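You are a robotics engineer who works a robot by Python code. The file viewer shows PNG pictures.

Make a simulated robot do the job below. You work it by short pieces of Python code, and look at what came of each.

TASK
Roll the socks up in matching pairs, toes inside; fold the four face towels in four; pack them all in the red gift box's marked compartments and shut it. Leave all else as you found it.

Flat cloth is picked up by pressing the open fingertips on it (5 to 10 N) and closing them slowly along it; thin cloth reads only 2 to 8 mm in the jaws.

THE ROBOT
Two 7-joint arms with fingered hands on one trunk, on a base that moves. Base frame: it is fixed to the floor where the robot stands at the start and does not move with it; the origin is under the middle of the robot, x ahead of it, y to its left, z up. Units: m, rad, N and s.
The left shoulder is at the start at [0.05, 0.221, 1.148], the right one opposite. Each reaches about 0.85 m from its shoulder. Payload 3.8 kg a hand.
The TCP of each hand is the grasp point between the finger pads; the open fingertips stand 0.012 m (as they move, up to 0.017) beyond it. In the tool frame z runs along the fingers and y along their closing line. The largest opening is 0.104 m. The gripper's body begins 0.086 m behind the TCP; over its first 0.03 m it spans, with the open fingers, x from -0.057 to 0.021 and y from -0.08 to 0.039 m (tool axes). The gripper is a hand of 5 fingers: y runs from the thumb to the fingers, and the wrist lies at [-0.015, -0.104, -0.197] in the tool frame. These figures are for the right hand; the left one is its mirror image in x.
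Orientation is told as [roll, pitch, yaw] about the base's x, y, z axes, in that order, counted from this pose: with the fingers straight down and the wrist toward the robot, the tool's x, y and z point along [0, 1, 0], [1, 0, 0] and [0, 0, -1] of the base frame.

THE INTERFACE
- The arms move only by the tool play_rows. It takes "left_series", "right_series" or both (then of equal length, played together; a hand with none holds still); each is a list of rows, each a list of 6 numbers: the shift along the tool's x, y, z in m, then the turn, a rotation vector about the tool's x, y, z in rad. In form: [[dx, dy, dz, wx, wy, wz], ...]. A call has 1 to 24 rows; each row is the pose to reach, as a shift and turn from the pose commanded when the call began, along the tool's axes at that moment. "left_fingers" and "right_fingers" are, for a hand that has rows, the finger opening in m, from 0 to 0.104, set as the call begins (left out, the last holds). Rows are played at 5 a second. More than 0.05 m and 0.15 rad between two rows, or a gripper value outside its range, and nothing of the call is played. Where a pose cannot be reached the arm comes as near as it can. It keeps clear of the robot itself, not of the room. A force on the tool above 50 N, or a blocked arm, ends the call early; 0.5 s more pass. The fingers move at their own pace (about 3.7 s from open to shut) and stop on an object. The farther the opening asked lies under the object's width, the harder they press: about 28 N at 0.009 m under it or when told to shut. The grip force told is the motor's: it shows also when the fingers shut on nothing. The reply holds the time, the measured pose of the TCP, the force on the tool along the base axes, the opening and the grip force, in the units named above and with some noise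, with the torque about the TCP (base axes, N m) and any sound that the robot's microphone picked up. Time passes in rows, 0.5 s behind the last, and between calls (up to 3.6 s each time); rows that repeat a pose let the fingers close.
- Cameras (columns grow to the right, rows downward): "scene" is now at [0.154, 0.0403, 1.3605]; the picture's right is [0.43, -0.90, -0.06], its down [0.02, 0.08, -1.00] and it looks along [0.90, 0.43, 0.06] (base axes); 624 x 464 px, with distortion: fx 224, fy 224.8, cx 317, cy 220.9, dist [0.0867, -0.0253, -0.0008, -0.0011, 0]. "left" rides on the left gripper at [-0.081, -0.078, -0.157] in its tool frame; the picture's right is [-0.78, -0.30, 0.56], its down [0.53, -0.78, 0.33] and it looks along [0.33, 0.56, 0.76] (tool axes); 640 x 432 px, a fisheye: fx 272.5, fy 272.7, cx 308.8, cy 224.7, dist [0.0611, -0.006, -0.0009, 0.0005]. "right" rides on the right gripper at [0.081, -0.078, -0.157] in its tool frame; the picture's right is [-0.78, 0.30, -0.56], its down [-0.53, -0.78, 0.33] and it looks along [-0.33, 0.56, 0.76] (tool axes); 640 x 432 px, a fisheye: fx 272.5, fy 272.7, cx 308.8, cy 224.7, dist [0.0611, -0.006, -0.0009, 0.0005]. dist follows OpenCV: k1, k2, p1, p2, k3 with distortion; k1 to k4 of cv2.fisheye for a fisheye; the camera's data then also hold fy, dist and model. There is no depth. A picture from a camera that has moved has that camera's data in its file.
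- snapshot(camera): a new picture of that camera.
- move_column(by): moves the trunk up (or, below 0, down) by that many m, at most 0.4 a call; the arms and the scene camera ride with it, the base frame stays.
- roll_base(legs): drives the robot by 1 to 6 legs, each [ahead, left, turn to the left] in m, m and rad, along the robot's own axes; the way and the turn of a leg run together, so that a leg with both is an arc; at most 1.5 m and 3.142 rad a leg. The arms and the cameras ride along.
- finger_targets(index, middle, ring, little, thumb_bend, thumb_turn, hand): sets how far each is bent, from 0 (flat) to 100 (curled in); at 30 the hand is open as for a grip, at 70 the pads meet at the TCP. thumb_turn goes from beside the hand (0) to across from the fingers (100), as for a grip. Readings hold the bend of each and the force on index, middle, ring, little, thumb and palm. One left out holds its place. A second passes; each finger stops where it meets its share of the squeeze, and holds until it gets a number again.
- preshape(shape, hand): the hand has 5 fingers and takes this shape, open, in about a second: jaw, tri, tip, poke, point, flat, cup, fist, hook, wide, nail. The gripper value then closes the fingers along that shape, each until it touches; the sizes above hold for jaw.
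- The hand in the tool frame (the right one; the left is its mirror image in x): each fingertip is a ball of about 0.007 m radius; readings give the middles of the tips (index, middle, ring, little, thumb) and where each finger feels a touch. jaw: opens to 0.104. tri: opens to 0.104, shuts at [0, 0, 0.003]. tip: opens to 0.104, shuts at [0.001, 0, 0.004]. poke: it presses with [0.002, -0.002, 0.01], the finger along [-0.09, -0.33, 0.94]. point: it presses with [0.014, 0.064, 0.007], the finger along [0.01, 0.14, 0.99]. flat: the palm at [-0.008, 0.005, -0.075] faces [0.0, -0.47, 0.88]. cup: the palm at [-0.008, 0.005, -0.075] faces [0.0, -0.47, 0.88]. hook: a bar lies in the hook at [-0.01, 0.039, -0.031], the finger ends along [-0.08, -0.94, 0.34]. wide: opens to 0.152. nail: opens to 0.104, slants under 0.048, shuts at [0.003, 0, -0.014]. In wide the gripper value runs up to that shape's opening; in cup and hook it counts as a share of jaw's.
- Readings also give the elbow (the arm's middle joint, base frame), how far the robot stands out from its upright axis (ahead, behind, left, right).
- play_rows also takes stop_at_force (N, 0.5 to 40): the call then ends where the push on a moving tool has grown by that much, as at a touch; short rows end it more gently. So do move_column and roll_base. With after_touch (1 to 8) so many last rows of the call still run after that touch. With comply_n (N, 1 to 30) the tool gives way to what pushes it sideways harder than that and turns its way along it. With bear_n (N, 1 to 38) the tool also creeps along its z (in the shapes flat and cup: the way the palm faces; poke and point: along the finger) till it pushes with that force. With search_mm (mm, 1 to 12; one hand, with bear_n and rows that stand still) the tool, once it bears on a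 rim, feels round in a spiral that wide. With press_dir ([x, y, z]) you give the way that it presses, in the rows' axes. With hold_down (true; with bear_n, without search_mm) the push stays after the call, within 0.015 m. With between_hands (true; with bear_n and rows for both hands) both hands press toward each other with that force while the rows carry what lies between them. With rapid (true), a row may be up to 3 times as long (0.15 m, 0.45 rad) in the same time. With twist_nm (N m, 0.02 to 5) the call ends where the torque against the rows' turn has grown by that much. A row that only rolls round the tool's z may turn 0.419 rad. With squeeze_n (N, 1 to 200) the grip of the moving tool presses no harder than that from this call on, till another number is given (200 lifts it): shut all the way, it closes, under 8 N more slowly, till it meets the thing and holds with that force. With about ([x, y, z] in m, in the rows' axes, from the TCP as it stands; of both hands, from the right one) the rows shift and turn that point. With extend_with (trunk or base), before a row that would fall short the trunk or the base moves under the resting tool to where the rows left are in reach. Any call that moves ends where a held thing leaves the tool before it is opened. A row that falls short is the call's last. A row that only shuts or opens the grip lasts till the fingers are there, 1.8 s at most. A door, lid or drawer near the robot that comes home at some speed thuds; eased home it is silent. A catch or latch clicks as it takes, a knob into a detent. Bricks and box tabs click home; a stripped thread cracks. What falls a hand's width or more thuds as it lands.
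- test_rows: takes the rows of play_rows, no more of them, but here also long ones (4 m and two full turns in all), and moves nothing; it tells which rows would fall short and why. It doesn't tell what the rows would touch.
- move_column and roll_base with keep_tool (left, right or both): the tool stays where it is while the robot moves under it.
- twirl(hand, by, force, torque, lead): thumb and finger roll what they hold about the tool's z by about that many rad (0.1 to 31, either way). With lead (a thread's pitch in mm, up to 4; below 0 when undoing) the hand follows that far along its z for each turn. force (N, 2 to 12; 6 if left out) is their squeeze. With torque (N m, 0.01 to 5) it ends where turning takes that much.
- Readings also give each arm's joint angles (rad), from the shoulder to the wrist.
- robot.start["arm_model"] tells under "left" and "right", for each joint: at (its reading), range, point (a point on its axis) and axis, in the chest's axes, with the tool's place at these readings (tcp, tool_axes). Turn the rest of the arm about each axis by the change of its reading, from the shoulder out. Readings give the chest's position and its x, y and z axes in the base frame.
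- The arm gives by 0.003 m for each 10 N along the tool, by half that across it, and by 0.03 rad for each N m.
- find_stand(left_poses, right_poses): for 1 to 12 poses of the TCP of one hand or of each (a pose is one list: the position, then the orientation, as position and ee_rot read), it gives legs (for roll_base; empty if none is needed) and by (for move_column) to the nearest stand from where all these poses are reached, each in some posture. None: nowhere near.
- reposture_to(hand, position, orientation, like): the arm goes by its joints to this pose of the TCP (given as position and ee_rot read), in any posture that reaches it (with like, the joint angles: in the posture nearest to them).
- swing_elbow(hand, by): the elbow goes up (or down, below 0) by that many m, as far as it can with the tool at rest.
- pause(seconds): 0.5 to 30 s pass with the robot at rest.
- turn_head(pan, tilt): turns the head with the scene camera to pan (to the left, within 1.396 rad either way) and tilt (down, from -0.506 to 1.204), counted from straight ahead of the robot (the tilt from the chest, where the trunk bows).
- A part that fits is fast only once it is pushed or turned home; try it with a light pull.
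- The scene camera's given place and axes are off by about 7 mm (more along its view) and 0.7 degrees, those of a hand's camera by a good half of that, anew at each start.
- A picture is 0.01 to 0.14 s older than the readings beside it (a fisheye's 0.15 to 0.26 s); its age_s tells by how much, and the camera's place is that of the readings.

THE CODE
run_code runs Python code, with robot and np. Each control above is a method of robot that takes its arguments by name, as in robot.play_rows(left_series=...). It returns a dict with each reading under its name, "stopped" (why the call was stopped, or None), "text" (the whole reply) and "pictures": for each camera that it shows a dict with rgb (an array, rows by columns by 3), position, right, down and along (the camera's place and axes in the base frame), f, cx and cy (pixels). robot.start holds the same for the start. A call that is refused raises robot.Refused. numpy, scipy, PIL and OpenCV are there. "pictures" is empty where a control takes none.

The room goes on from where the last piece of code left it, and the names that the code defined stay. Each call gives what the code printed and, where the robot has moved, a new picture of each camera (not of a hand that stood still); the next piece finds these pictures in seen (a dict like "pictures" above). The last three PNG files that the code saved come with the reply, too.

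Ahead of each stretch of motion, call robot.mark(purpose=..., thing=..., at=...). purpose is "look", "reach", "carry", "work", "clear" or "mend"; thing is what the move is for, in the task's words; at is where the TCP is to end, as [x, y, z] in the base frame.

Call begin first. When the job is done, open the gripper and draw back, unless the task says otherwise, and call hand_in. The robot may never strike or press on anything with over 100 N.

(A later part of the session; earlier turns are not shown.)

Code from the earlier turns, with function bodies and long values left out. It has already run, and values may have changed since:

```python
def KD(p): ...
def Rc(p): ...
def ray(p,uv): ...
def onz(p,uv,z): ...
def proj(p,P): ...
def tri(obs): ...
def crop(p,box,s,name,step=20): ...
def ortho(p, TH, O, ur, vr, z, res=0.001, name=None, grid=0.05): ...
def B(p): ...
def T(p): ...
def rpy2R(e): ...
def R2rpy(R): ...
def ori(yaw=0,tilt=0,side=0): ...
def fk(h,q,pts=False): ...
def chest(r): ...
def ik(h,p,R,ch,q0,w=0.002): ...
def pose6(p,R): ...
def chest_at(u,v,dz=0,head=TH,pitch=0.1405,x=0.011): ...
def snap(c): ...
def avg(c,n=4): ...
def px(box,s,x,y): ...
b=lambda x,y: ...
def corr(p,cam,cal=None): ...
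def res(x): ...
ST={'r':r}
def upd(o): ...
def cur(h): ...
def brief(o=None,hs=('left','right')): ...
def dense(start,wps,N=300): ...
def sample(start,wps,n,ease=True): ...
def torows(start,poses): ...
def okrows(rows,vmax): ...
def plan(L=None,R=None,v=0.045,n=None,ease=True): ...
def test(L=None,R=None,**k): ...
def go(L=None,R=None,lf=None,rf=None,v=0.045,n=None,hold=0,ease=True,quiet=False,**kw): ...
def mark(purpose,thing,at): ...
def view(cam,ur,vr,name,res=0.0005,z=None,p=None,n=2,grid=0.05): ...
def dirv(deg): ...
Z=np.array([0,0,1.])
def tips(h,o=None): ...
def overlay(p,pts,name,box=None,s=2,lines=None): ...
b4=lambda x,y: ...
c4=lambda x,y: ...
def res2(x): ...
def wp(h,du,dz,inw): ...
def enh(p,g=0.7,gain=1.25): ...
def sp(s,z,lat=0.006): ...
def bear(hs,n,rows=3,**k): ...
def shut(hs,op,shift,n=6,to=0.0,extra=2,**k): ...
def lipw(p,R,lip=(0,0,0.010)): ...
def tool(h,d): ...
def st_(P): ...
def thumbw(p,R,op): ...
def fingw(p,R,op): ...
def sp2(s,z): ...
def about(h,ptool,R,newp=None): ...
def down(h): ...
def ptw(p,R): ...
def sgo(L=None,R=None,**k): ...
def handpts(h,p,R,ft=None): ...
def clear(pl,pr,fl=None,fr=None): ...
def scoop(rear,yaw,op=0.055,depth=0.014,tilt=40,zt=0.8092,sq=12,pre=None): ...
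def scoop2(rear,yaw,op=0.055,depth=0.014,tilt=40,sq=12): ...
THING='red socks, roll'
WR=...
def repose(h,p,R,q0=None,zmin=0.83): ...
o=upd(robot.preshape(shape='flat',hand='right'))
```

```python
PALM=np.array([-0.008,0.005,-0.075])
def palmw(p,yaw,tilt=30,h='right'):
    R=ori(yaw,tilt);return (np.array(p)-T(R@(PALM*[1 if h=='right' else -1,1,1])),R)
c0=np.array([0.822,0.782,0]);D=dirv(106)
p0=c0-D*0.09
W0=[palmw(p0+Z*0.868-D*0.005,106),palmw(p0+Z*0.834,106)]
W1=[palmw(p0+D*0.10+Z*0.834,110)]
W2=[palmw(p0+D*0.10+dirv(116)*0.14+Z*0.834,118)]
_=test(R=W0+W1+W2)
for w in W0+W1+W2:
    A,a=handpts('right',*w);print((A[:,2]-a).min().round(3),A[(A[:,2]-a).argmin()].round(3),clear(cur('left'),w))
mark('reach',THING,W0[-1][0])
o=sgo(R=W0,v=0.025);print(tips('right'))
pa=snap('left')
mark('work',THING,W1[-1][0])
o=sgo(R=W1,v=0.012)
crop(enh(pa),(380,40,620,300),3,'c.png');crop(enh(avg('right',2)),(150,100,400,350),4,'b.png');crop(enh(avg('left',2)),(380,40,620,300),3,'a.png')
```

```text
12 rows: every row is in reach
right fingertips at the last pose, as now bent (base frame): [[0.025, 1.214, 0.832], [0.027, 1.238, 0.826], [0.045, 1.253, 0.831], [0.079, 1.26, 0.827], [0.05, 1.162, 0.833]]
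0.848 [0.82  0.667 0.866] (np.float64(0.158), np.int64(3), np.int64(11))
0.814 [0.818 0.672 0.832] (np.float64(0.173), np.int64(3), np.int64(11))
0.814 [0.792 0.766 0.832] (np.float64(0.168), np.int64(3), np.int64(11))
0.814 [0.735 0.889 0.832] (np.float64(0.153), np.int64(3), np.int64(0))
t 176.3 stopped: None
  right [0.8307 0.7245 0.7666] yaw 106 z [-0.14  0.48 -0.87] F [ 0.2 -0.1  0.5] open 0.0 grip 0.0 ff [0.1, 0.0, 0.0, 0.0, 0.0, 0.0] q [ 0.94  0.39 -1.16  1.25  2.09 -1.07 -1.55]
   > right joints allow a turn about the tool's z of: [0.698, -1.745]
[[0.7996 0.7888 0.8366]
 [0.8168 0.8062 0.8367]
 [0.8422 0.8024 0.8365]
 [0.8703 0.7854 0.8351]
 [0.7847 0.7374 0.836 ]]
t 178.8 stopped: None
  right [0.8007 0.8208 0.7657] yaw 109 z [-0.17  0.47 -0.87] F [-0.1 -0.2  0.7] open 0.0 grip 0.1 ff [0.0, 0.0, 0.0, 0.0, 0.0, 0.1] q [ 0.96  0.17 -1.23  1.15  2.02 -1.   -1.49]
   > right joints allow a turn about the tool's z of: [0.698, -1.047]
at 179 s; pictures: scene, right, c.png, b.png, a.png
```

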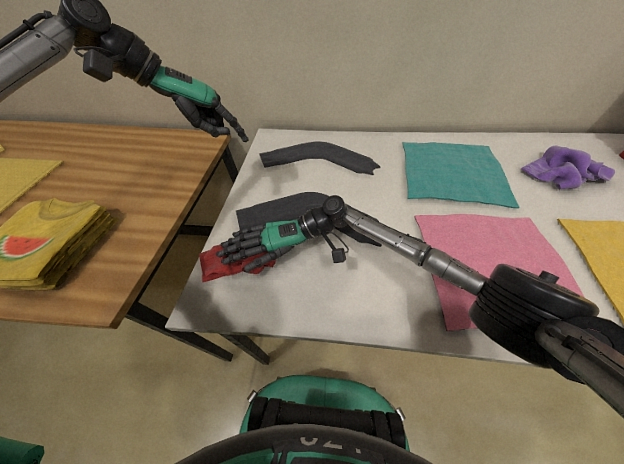

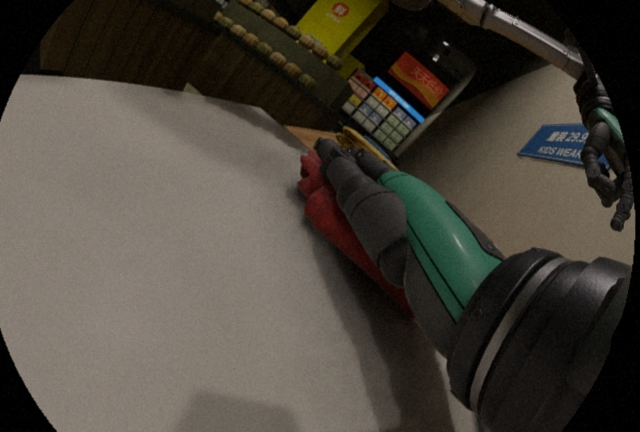

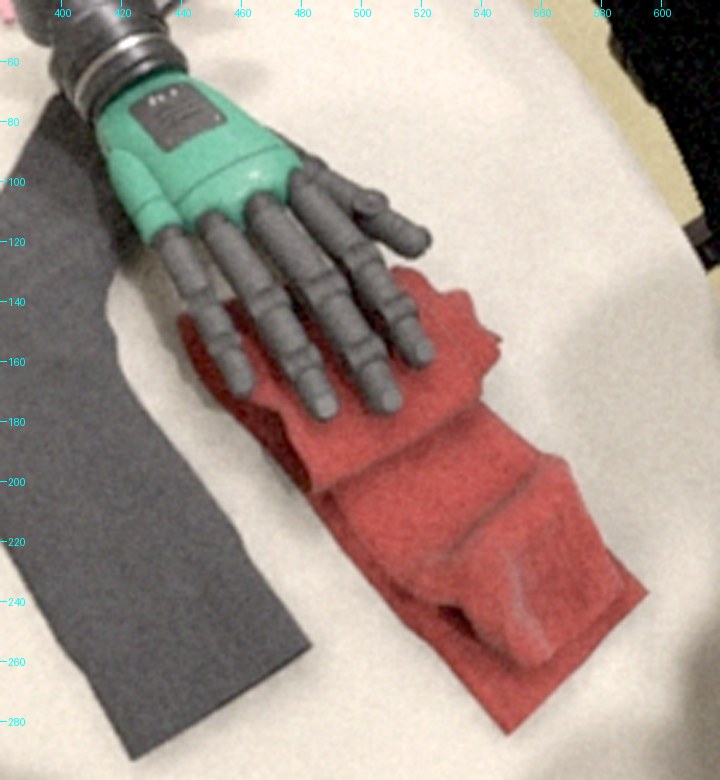

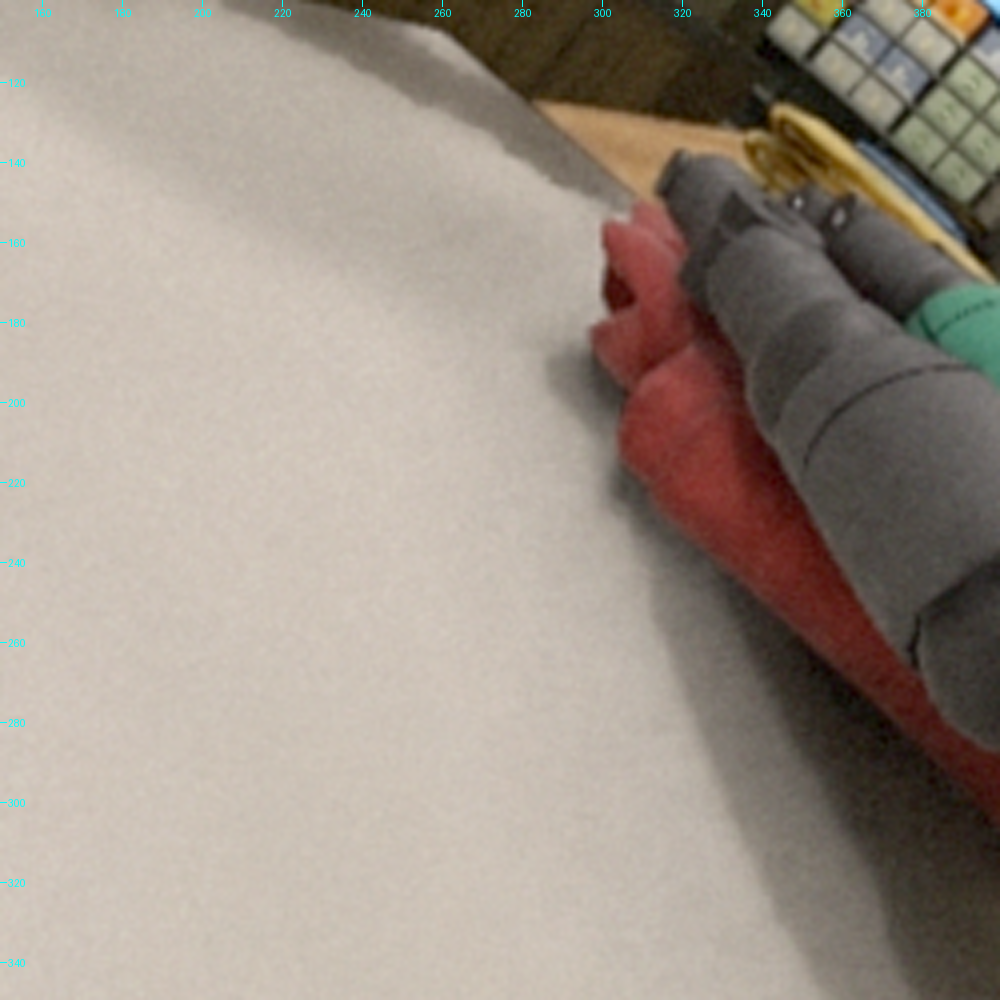

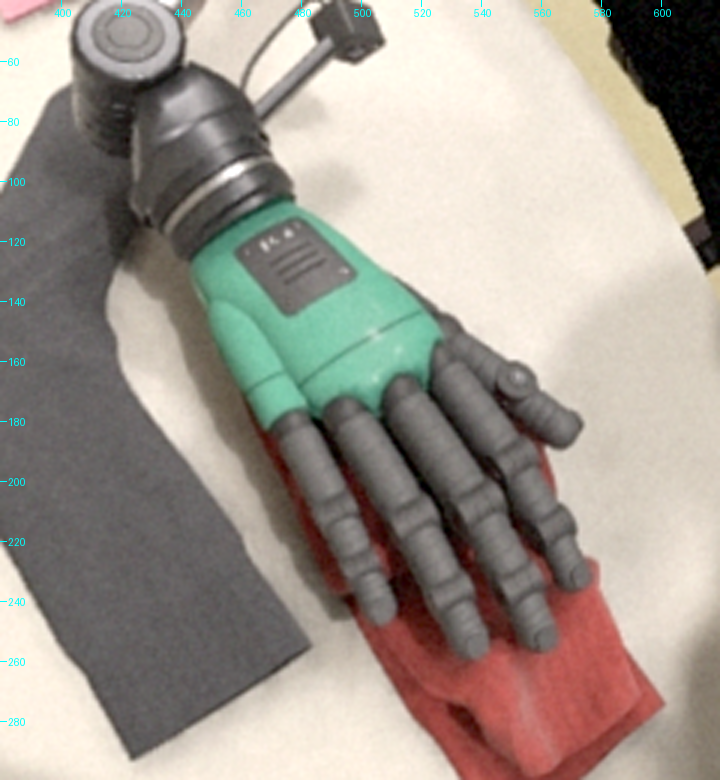

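```python
mark('mend',THING,[0.82,0.79,0.88])
p,R=cur('right')
o=sgo(R=[(p+Z*0.04,None),(np.array([0.815,0.785,0.885]),ori(104,22))],v=0.035)
o=upd(robot.preshape(shape='jaw',hand='right'));brief(o,['right'])
Sb=avg('scene',3)
crop(enh(avg('right',2)),(170,150,370,350),5,'b.png');crop(enh(avg('left',2)),(420,100,630,330),4,'a.png');_=view('scene',(0.68,0.92),(0.62,1.0),'c.png',p=enh(Sb),res=0.0004)
```

```text
t 180.5 stopped: None
  right [0.8151 0.7847 0.8862] yaw 105 z [-0.09  0.36 -0.93] F [-0.2  0.2  0.1] open 0.0 grip 0.2 ff [0.1, 0.0, 0.0, 0.0, 0.0, 0.0] q [ 1.2   0.38 -1.26  1.56  1.89 -0.95 -0.99]
   > right joints allow a turn about the tool's z of: [0.524, -2.269]
t 181.4 stopped: None
  right [0.8148 0.7849 0.8858] yaw 105 z [-0.09  0.36 -0.93] F [-0.1 -0.   0.2] open 0.1 grip 0.0 ff [0.0, 0.1, 0.0, 0.0, 0.0, 0.0] q [ 1.2   0.38 -1.26  1.55  1.89 -0.95 -0.99]
at 181 s; pictures: scene, right, b.png, a.png, c.png
```

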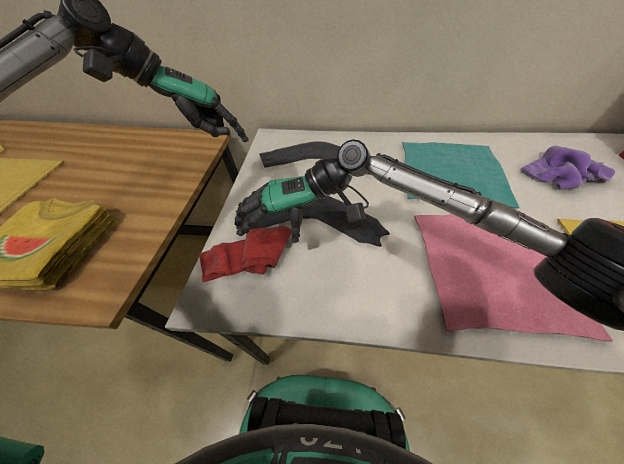

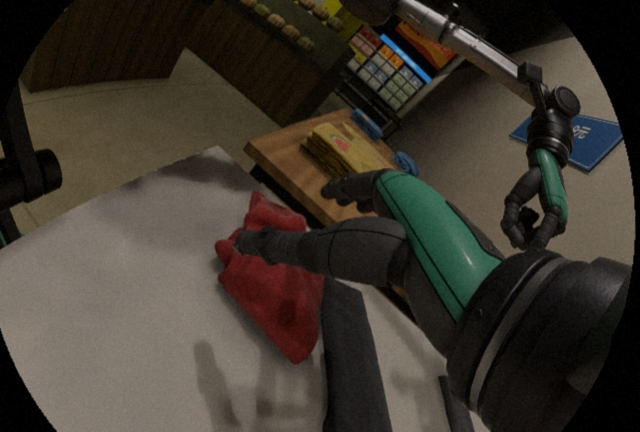

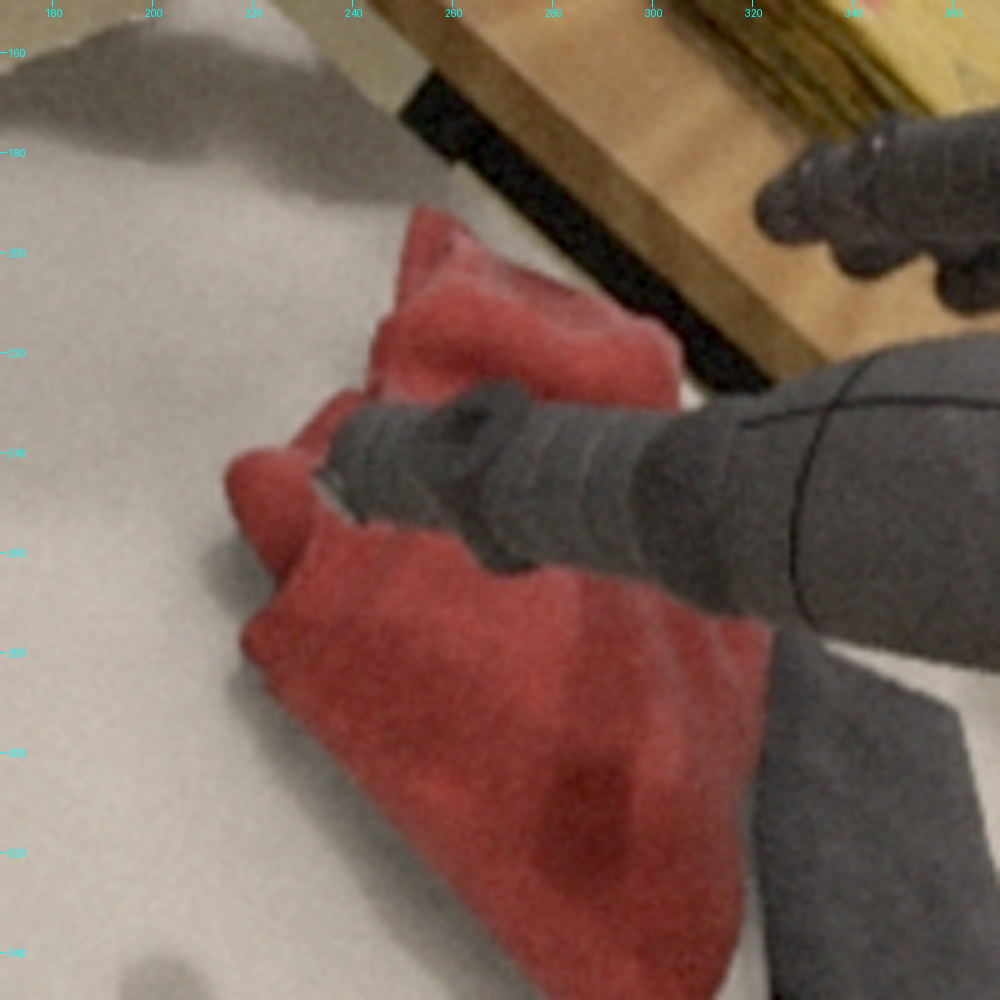

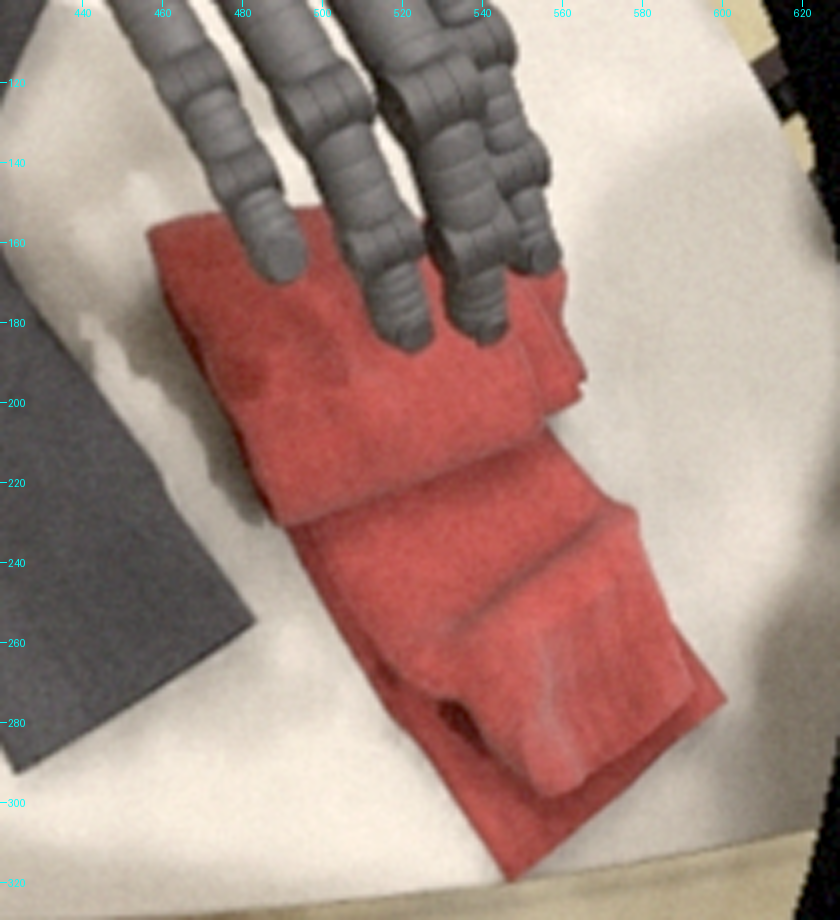

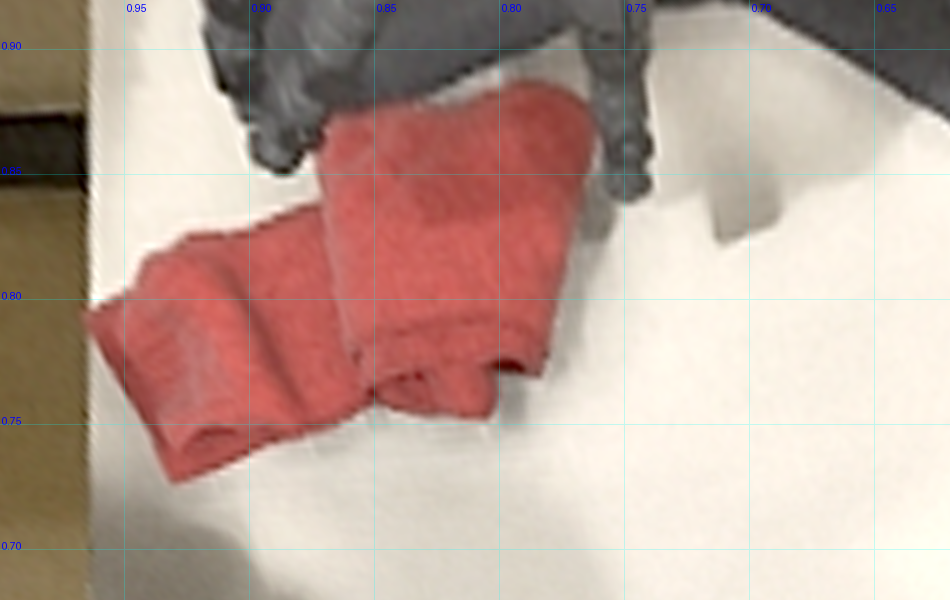

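```python
rear=(0.812,0.775)
o=scoop(rear,82,op=0.052,pre=[(np.array([0.81,0.765,0.875]),ori(90,32))])
o=scoop2(rear,82,op=0.052,depth=0.022);print(tips('right'))
p,R=cur('right')
mark('work',THING,p+[0.0,-0.09,0.004])
o=sgo(R=[(p+[0.0,-0.01,0.004],None),(p+[0.0,-0.10,0.005],None)],v=0.025)
crop(enh(avg('right',2)),(170,150,370,350),5,'b.png');crop(enh(avg('left',2)),(420,40,630,290),4,'a.png');_=view('scene',(0.68,0.92),(0.62,1.0),'c.png',p=enh(avg('scene',2)),res=0.0004)
```

```text
t 184.4 stopped: stopped in row 3 (right hand): the force on the tool changed by as much as was asked; the commanded pose now lies on the row's line, as far along as the tool got
  right [0.8125 0.7811 0.8343] yaw 82 z [ 0.09  0.64 -0.76] F [0.1 0.1 0.6] open 0.0514 grip 0.0 ff [0.0, 0.0, 0.0, 0.1, 0.5, 0.0] q [ 0.8   0.54 -1.17  1.74  1.88 -0.45 -1.12]
   > right_touch: [-, -, -, -, [0.0031, -0.0382, 0.0122]]
   > right joints allow a turn about the tool's z of: [0.175, -2.793]
   > stopped in row 3 (right hand): the force on the tool changed by as much as was asked; the commanded pose now lies on the row's line, as far along as the tool got
t 187.3 stopped: None
  right [0.8159 0.8009 0.8218] yaw 82 z [ 0.09  0.63 -0.77] F [ 0.5 -1.6  9.4] open 0.0 grip 12.1 ff [0.1, 0.1, 0.0, 0.0, 6.0, 0.0] q [ 0.8   0.46 -1.18  1.66  1.86 -0.44 -1.14]
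   > right_touch: [-, -, -, -, [0.0038, -0.0169, 0.012]]
   > right joints allow a turn about the tool's z of: [0.175, -2.793]
[[0.8092 0.8091 0.8215]
 [0.8281 0.8066 0.8226]
 [0.844  0.7999 0.8219]
 [0.8573 0.7893 0.8322]
 [0.814  0.793  0.8109]]
t 189.3 stopped: None
  right [0.8162 0.7013 0.8233] yaw 82 z [ 0.09  0.63 -0.77] F [-0.2  0.7  1.4] open 0.0 grip 12.0 ff [0.1, 0.0, 0.0, 0.0, 0.0, 0.1] q [ 0.66  0.7  -1.    1.78  2.05 -0.59 -1.32]
   > right joints allow a turn about the tool's z of: [0.349, -2.618]
at 190 s; pictures: scene, right, b.png, a.png, c.png
```

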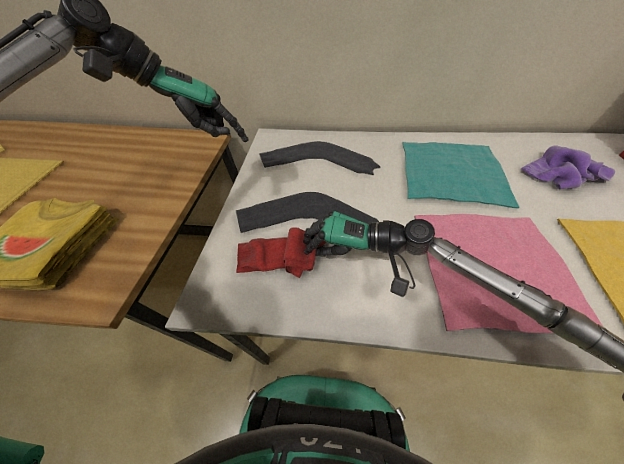

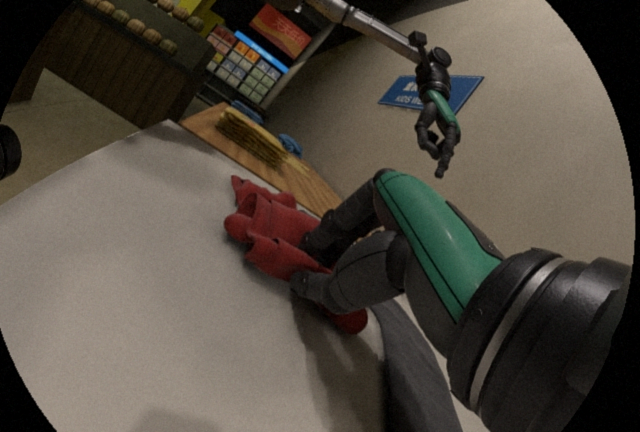

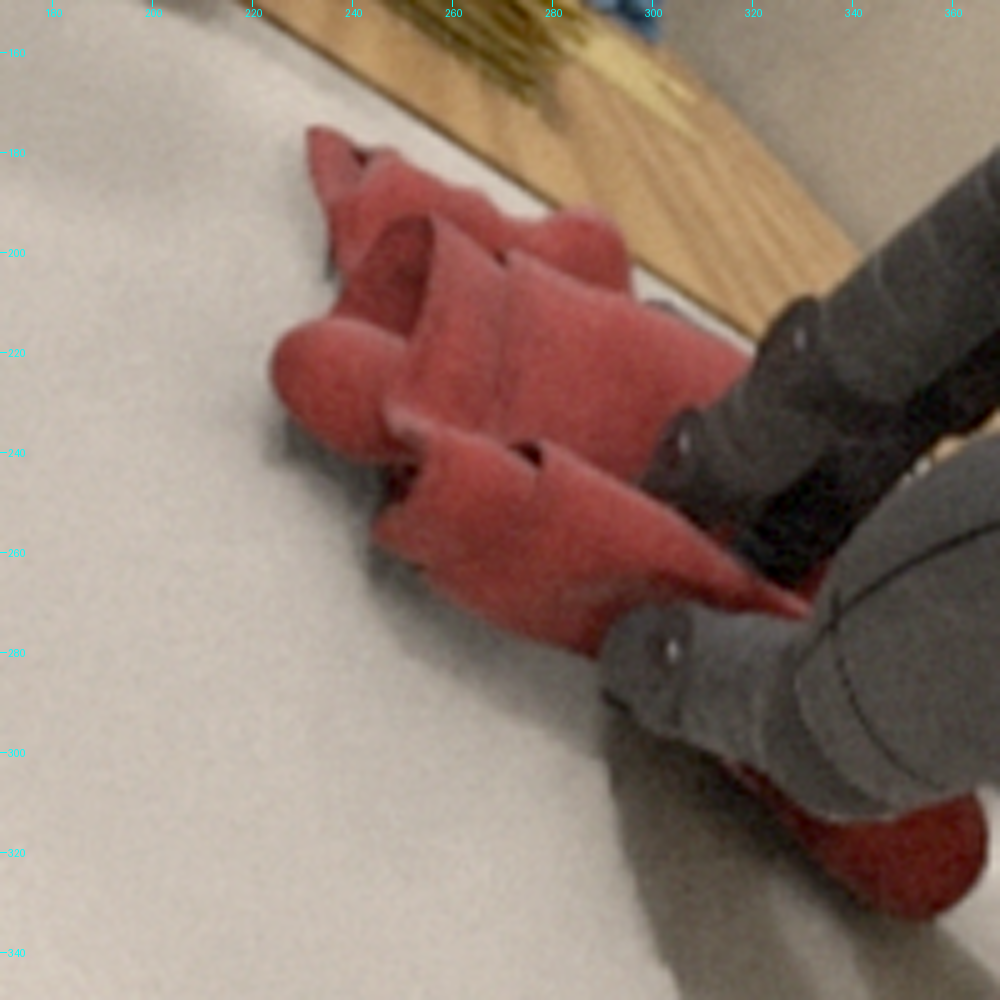

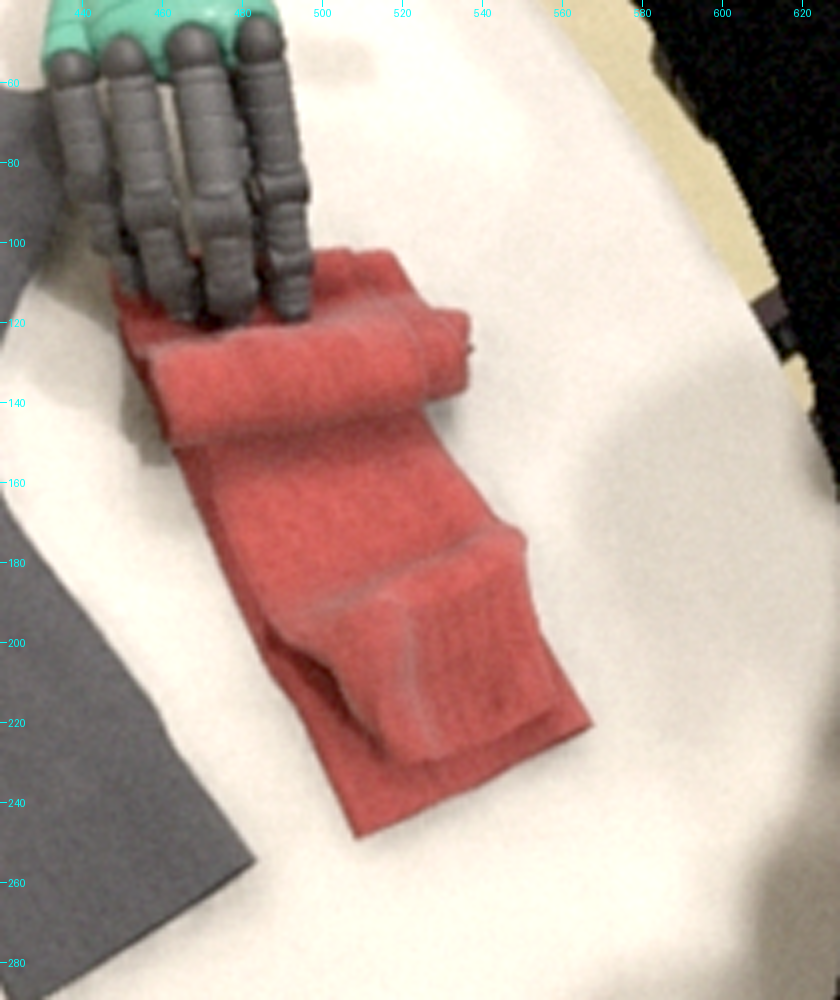

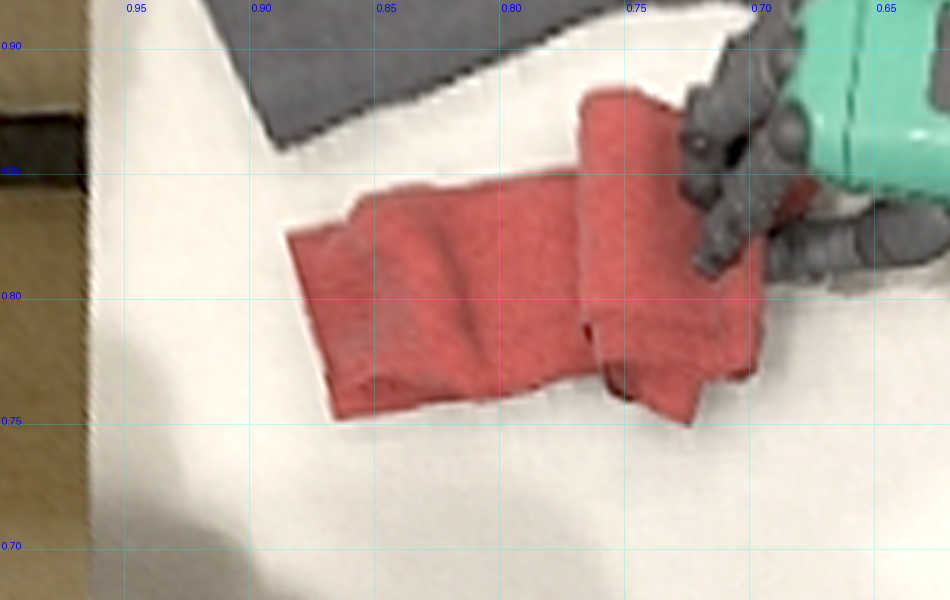

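```python
WR=[(np.array([0.816,0.712,0.85]),ori(85,22)),(np.array([0.812,0.75,0.872]),ori(90,0)),(np.array([0.806,0.797,0.868]),ori(96,-20)),(np.array([0.80,0.83,0.846]),ori(101,-32)),(np.array([0.798,0.836,0.836]),ori(102,-34))]
mark('work',THING,WR[-1][0])
o=sgo(R=WR,v=0.02)
crop(enh(avg('right',2)),(170,150,370,350),5,'b.png');crop(enh(avg('left',2)),(420,80,630,310),4,'a.png');_=view('scene',(0.68,0.92),(0.62,1.0),'c.png',p=enh(avg('scene',2)),res=0.0004)
```

```text
t 192.9 stopped: None
  right [0.7976 0.8359 0.8357] yaw 102 z [ 0.11 -0.55 -0.83] F [0.4 0.6 0.8] open 0.0 grip 12.1 ff [0.0, 0.0, 0.1, 0.0, 0.1, 0.0] q [ 1.52 -0.33 -1.64  1.01  1.45 -1.42 -0.44]
   > right joints allow a turn about the tool's z of: [1.396, -0.175]
at 196 s; pictures: scene, right, b.png, a.png, c.png
```

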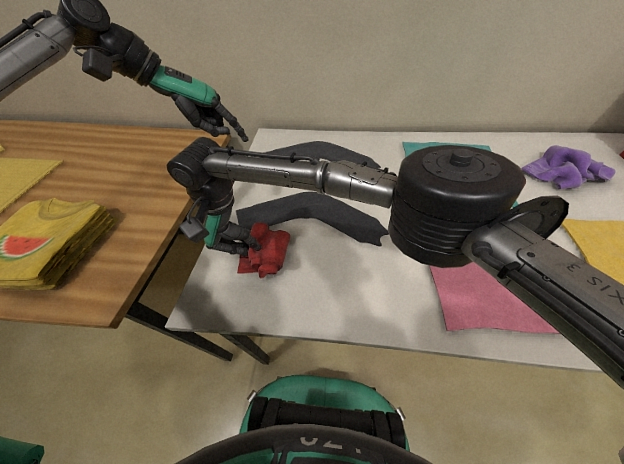

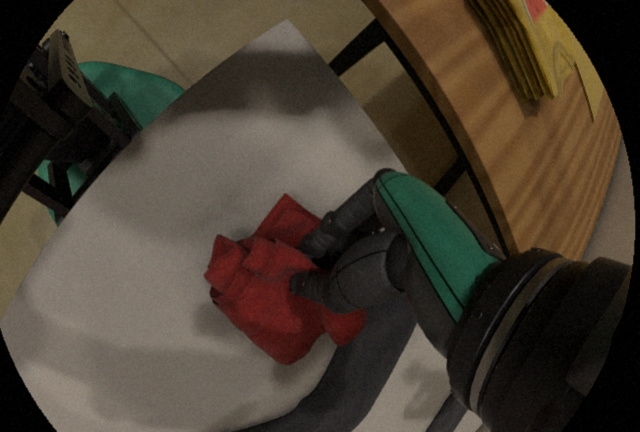

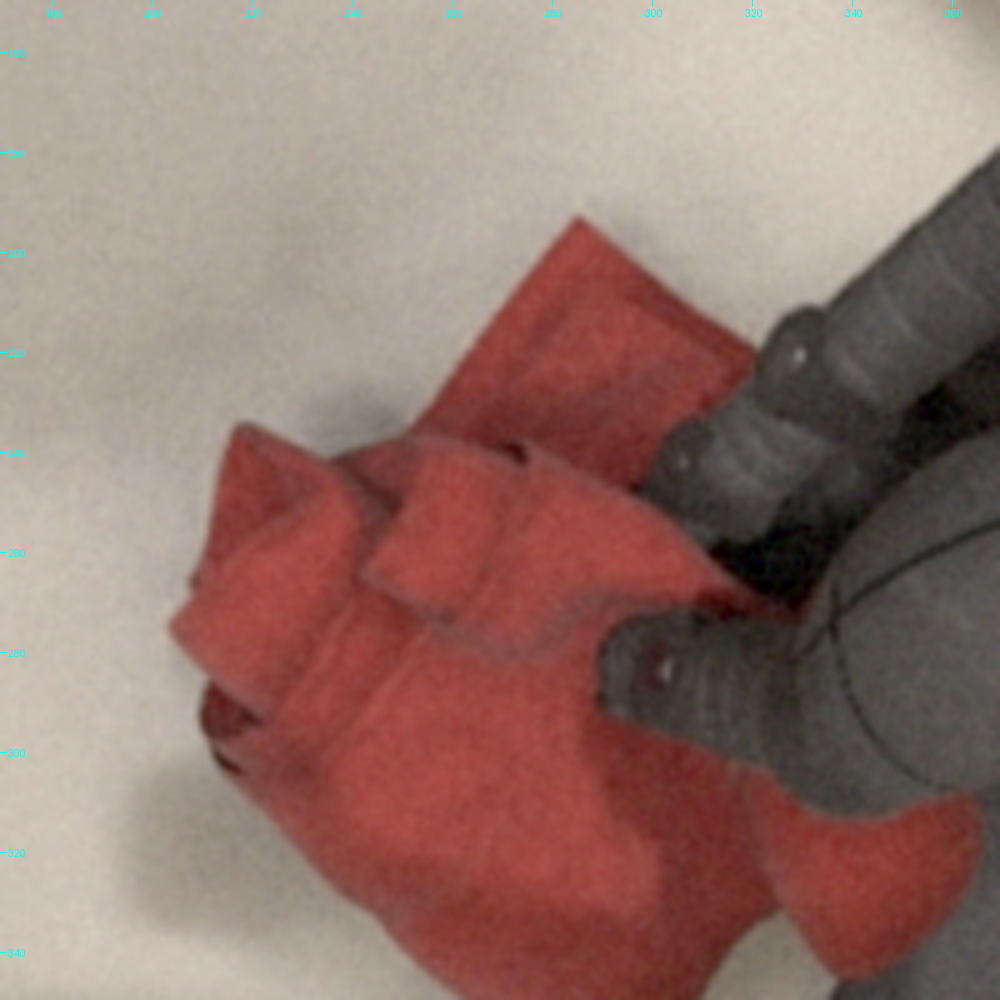

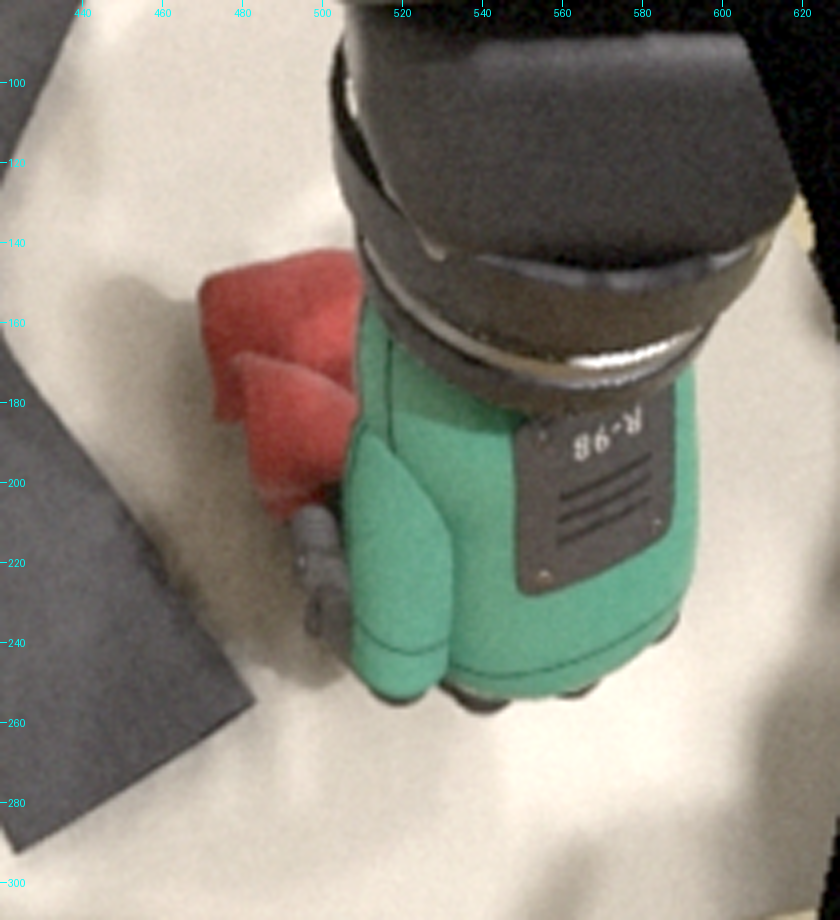

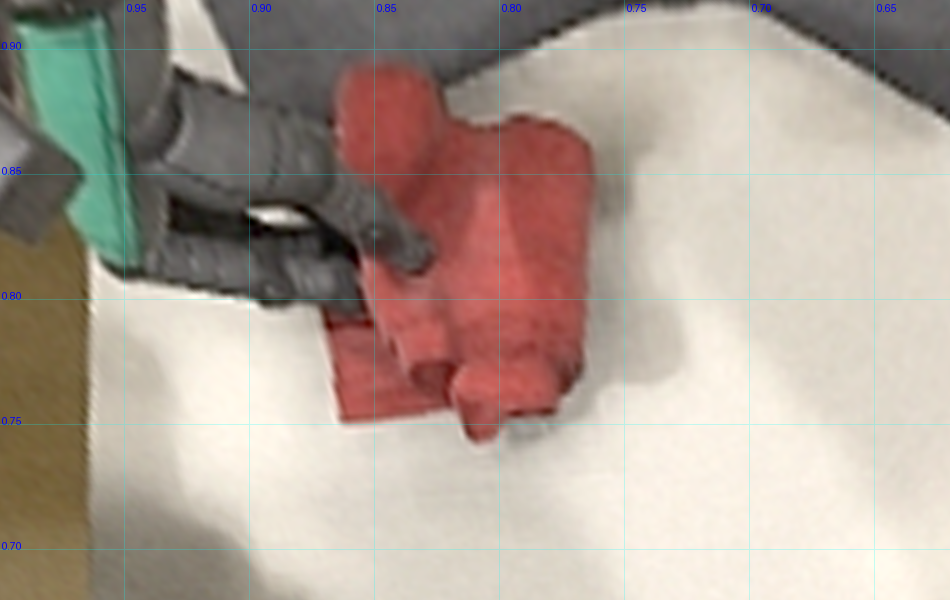

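```python
mark('clear',THING,[0.81,0.76,0.91])
o=sgo(R=[(tool('right',[0,-0.008,-0.003]),None)],rf=0.022,n=4,ease=False,quiet=True)
o=sgo(R=[(np.array([0.797,0.845,0.868]),ori(101,-28)),(np.array([0.80,0.825,0.90]),ori(97,-5)),(np.array([0.81,0.77,0.905]),ori(90,18))],rf=0.05,v=0.03)
Rb=avg('right',3);Lb=avg('left',3);Sb=avg('scene',3)
crop(enh(Rb),(170,170,370,370),5,'b.png');crop(enh(Lb),(420,80,630,310),4,'a.png');crop(enh(Sb),(220,205,310,295),10,'c.png')
```

```text
t 200.6 stopped: None
  right [0.8099 0.7703 0.9058] yaw 90 z [ 0.01  0.3  -0.95] F [-0.1  0.1  0.4] open 0.0476 grip 0.2 ff [0.0, 0.0, 0.0, 0.1, 0.0, 0.0] q [ 1.24  0.5  -1.29  1.82  1.56 -0.82 -0.48]
   > right joints allow a turn about the tool's z of: [3.142, -2.618]
at 201 s; pictures: scene, right, b.png, a.png, c.png
```

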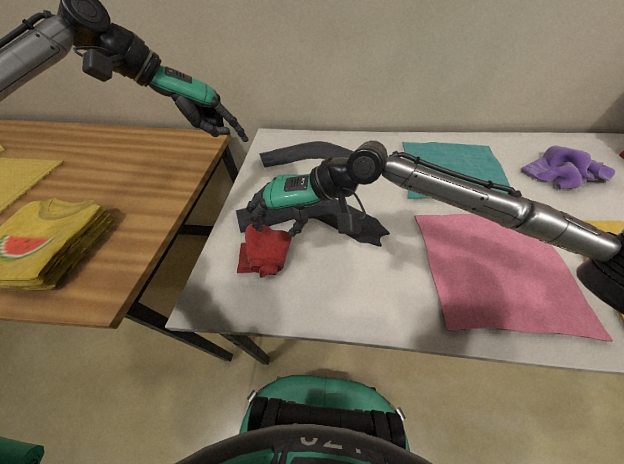

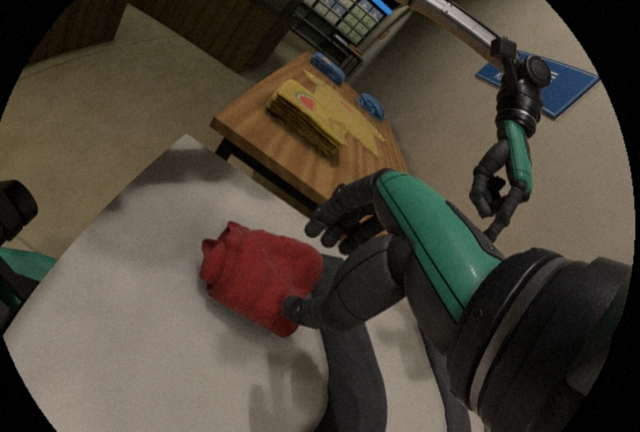

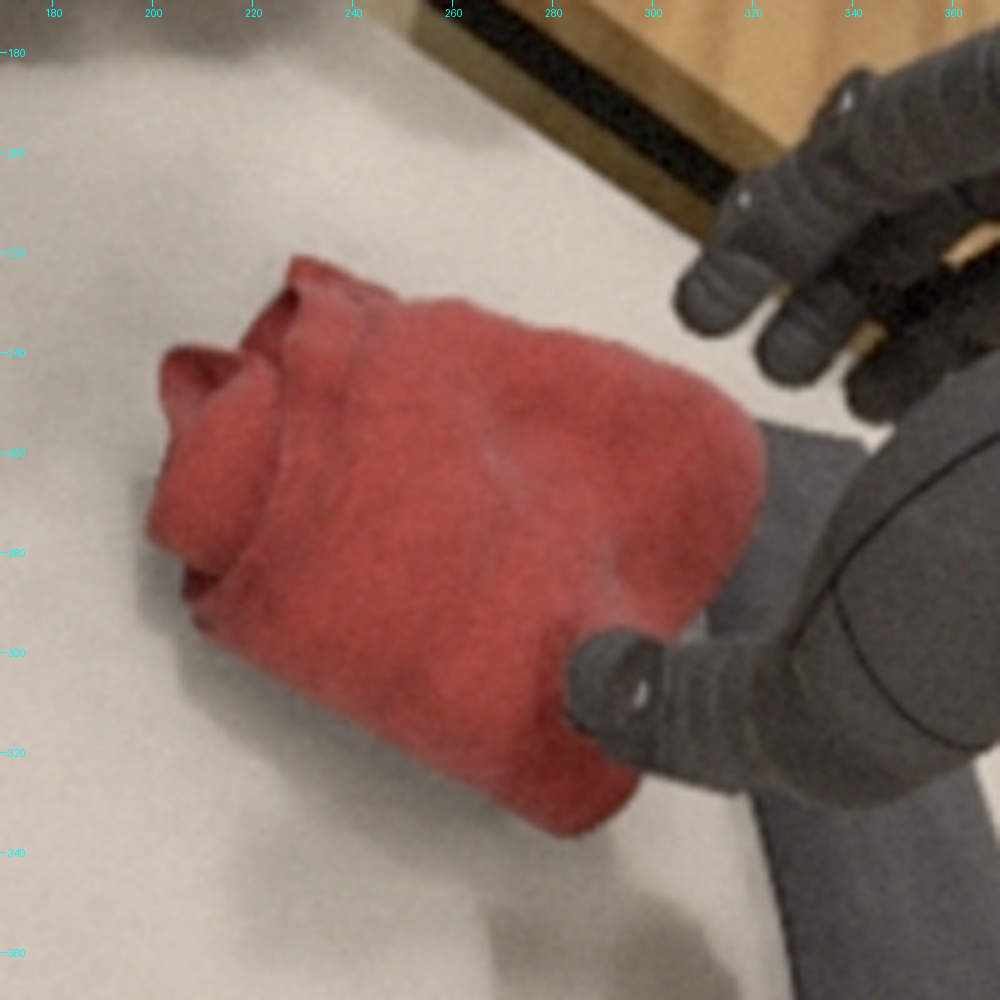

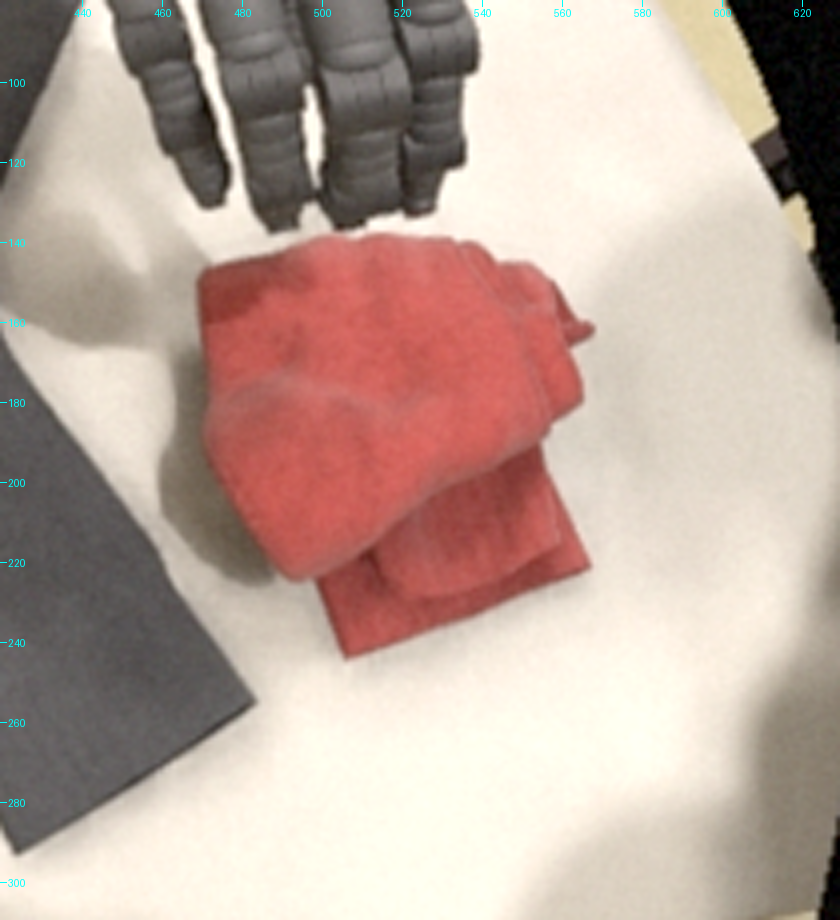

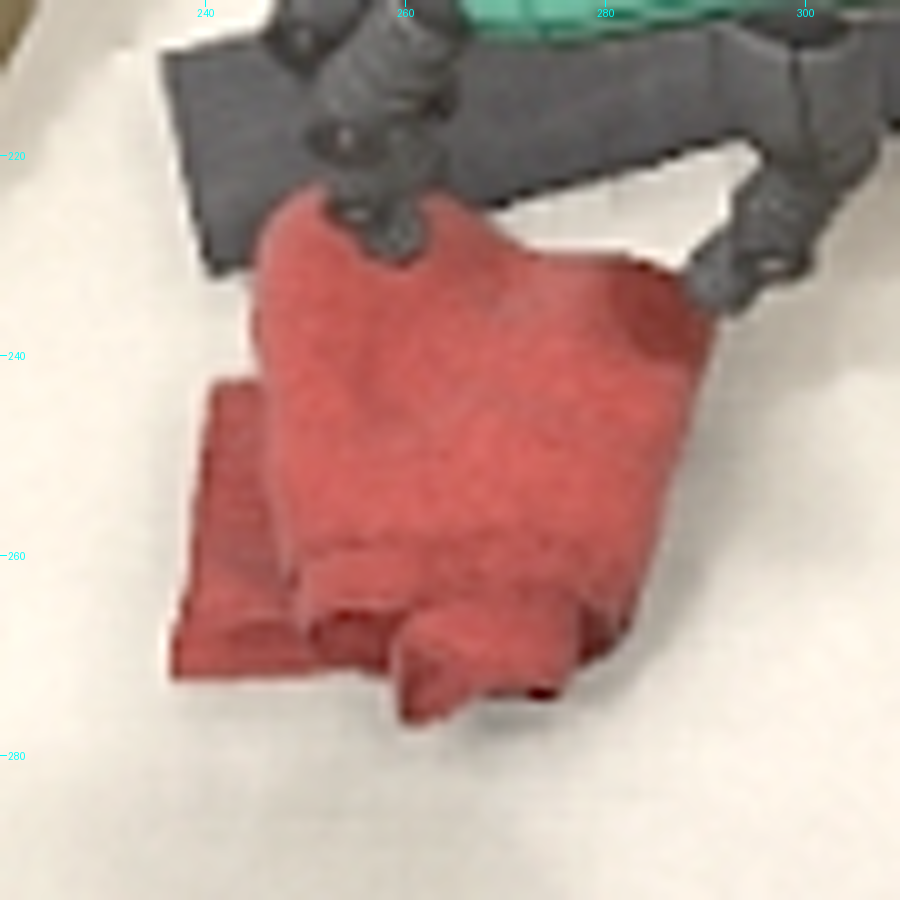

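```python
Sa=corr(Sb,'scene');print('leg foot',T(onz(Sa,[(268,363),(232,360)],0.0)))
toeG2=np.array([1.127,0.527,0]);cufG2=np.array([1.158,0.907,0])
qs=np.array([1.5,0.7,-1.45,1.3,1.7,-0.9,-0.5])
for ur,dz in ((0.395,0),(0.45,0),(0.45,-0.07),(0.47,0),(0.47,-0.05)):
  ch=chest_at(ur,0.657,dz,head=0.577)
  out=[]
  for h,p,R in [('right',toeG2+dirv(59)*0.028+Z*0.815,ori(59)),('right',toeG2+dirv(59)*0.028+Z*0.815,ori(45)),('left',cufG2+dirv(-66)*0.02+Z*0.812,ori(-66)),('left',cufG2+dirv(-66)*0.02+Z*0.812,ori(-45)),('left',cufG2+dirv(-66)*0.02+Z*0.812,ori(-66,0,12))]:
    q,e=ik(h,B(p),R,ch,qs);out.append((round(float(e),3),round(float(q[3]),2)))
  print(ur,dz,out)
print(robot.find_stand(left_poses=[pose6(cufG2+dirv(-66)*0.02+Z*0.812,ori(-55))],right_poses=[pose6(toeG2+dirv(59)*0.028+Z*0.815,ori(55))])['text'])
```

```text
leg foot [[0.6742 0.9251 0.    ]
 [0.6747 1.0981 0.    ]]
0.395 0 [(0.034, 0.19), (0.019, 0.19), (0.062, 0.19), (0.039, 0.19), (0.037, 0.19)]
0.45 0 [(0.0, 0.47), (0.0, 0.78), (0.025, 0.19), (0.001, 0.25), (0.0, 0.36)]
0.45 -0.07 [(0.0, 0.66), (0.0, 0.9), (0.017, 0.19), (0.0, 0.56), (0.0, 0.61)]
0.47 0 [(0.0, 0.76), (0.0, 0.97), (0.012, 0.2), (0.0, 0.68), (0.0, 0.71)]
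0.47 -0.05 [(0.0, 0.86), (0.0, 1.05), (0.006, 0.2), (0.0, 0.79), (0.0, 0.82)]
legs: [[0.15, -0.075, 0.0]]
by: -0.1
at 201 s; pictures: scene
```

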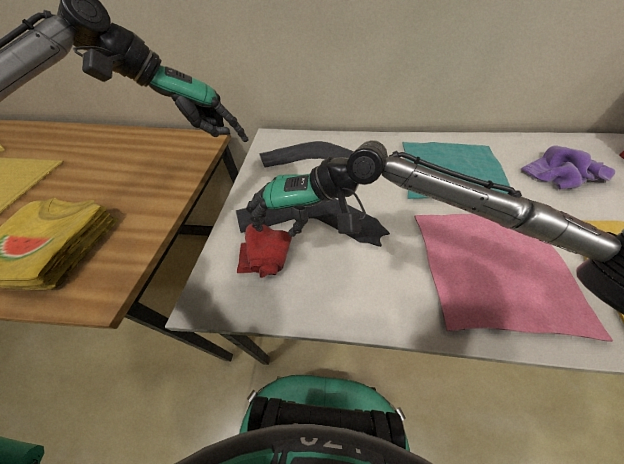

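```python
THING='grey sock'
gR=toeG2+dirv(57)*0.030+dirv(147)*0.004;gL=cufG2+dirv(-66)*0.021+dirv(-156)*0.004
mark('reach',THING,gR+Z*0.84)
o=upd(robot.roll_base(legs=[[0.066,-0.008,0]]));print(o['stopped'],T(list(o['robot x, y, heading'][:2])+[0]))
o=upd(robot.preshape(shape='jaw',hand='left'))
WL=[(gL+Z*0.88+[-0.02,0.005,0],ori(-48)),(gL+Z*0.835,None)];WR=[(np.array([0.98,0.66,0.91]),ori(72,8)),(gR+Z*0.865+[-0.015,0.005,0],ori(56)),(gR+Z*0.838,None)]
_=test(L=WL+[(gL+Z*0.808,None),(gL+dirv(-48)*0.013+Z*0.808,None)],R=WR+[(gR+Z*0.812,None),(gR+dirv(57)*0.013+Z*0.812,None)])
o=sgo(L=WL,R=WR,lf=0.032,rf=0.032)
def landing(h,name,z=0.803,n=2,s=5):
    p=corr(avg(h,n),h);t=tips(h);t2=t.copy();t2[:,2]=z
    overlay(enh(p),np.vstack([t,t2]),name,(210,190,390,360) if h=='right' else (240,200,420,370),s);return p
Ra=landing('right','b.png');La=landing('left','a.png')
```

```text
None [0.4611 0.6417 0.    ]
12 rows: every row is in reach
left fingertips at the last pose, as now bent (base frame): [[0.548, 1.357, 0.805], [0.552, 1.374, 0.804], [0.557, 1.389, 0.807], [0.55, 1.405, 0.823], [0.436, 1.393, 0.806]]
right fingertips at the last pose, as now bent (base frame): [[0.639, 1.136, 0.808], [0.656, 1.136, 0.808], [0.672, 1.137, 0.812], [0.688, 1.139, 0.824], [0.644, 1.071, 0.809]]
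t 206.0 stopped: None
  left [1.1628 0.8863 0.8349] yaw -48 z [ 0. -0. -1.] F [-0.1  0.2  0. ] open 0.0326 grip 0.2 ff [0.0, 0.0, 0.1, 0.0, 0.1, 0.0] q [ 1.41  0.48 -1.22  0.59  1.75 -1.02 -0.92]
  right [1.1402 0.5545 0.8378] yaw 56 z [-0.  0. -1.] F [0.1 0.4 0.2] open 0.0328 grip 0.0 ff [0.0, 0.1, 0.0, 0.0, 0.0, 0.0] q [ 1.39  0.31 -1.22  0.76  1.6  -0.99 -0.72]
   > left joints allow a turn about the tool's z of: [0.0, -2.094]
   > right joints allow a turn about the tool's z of: [2.094, -0.175]
at 206 s; pictures: scene, right, left, b.png, a.png
```

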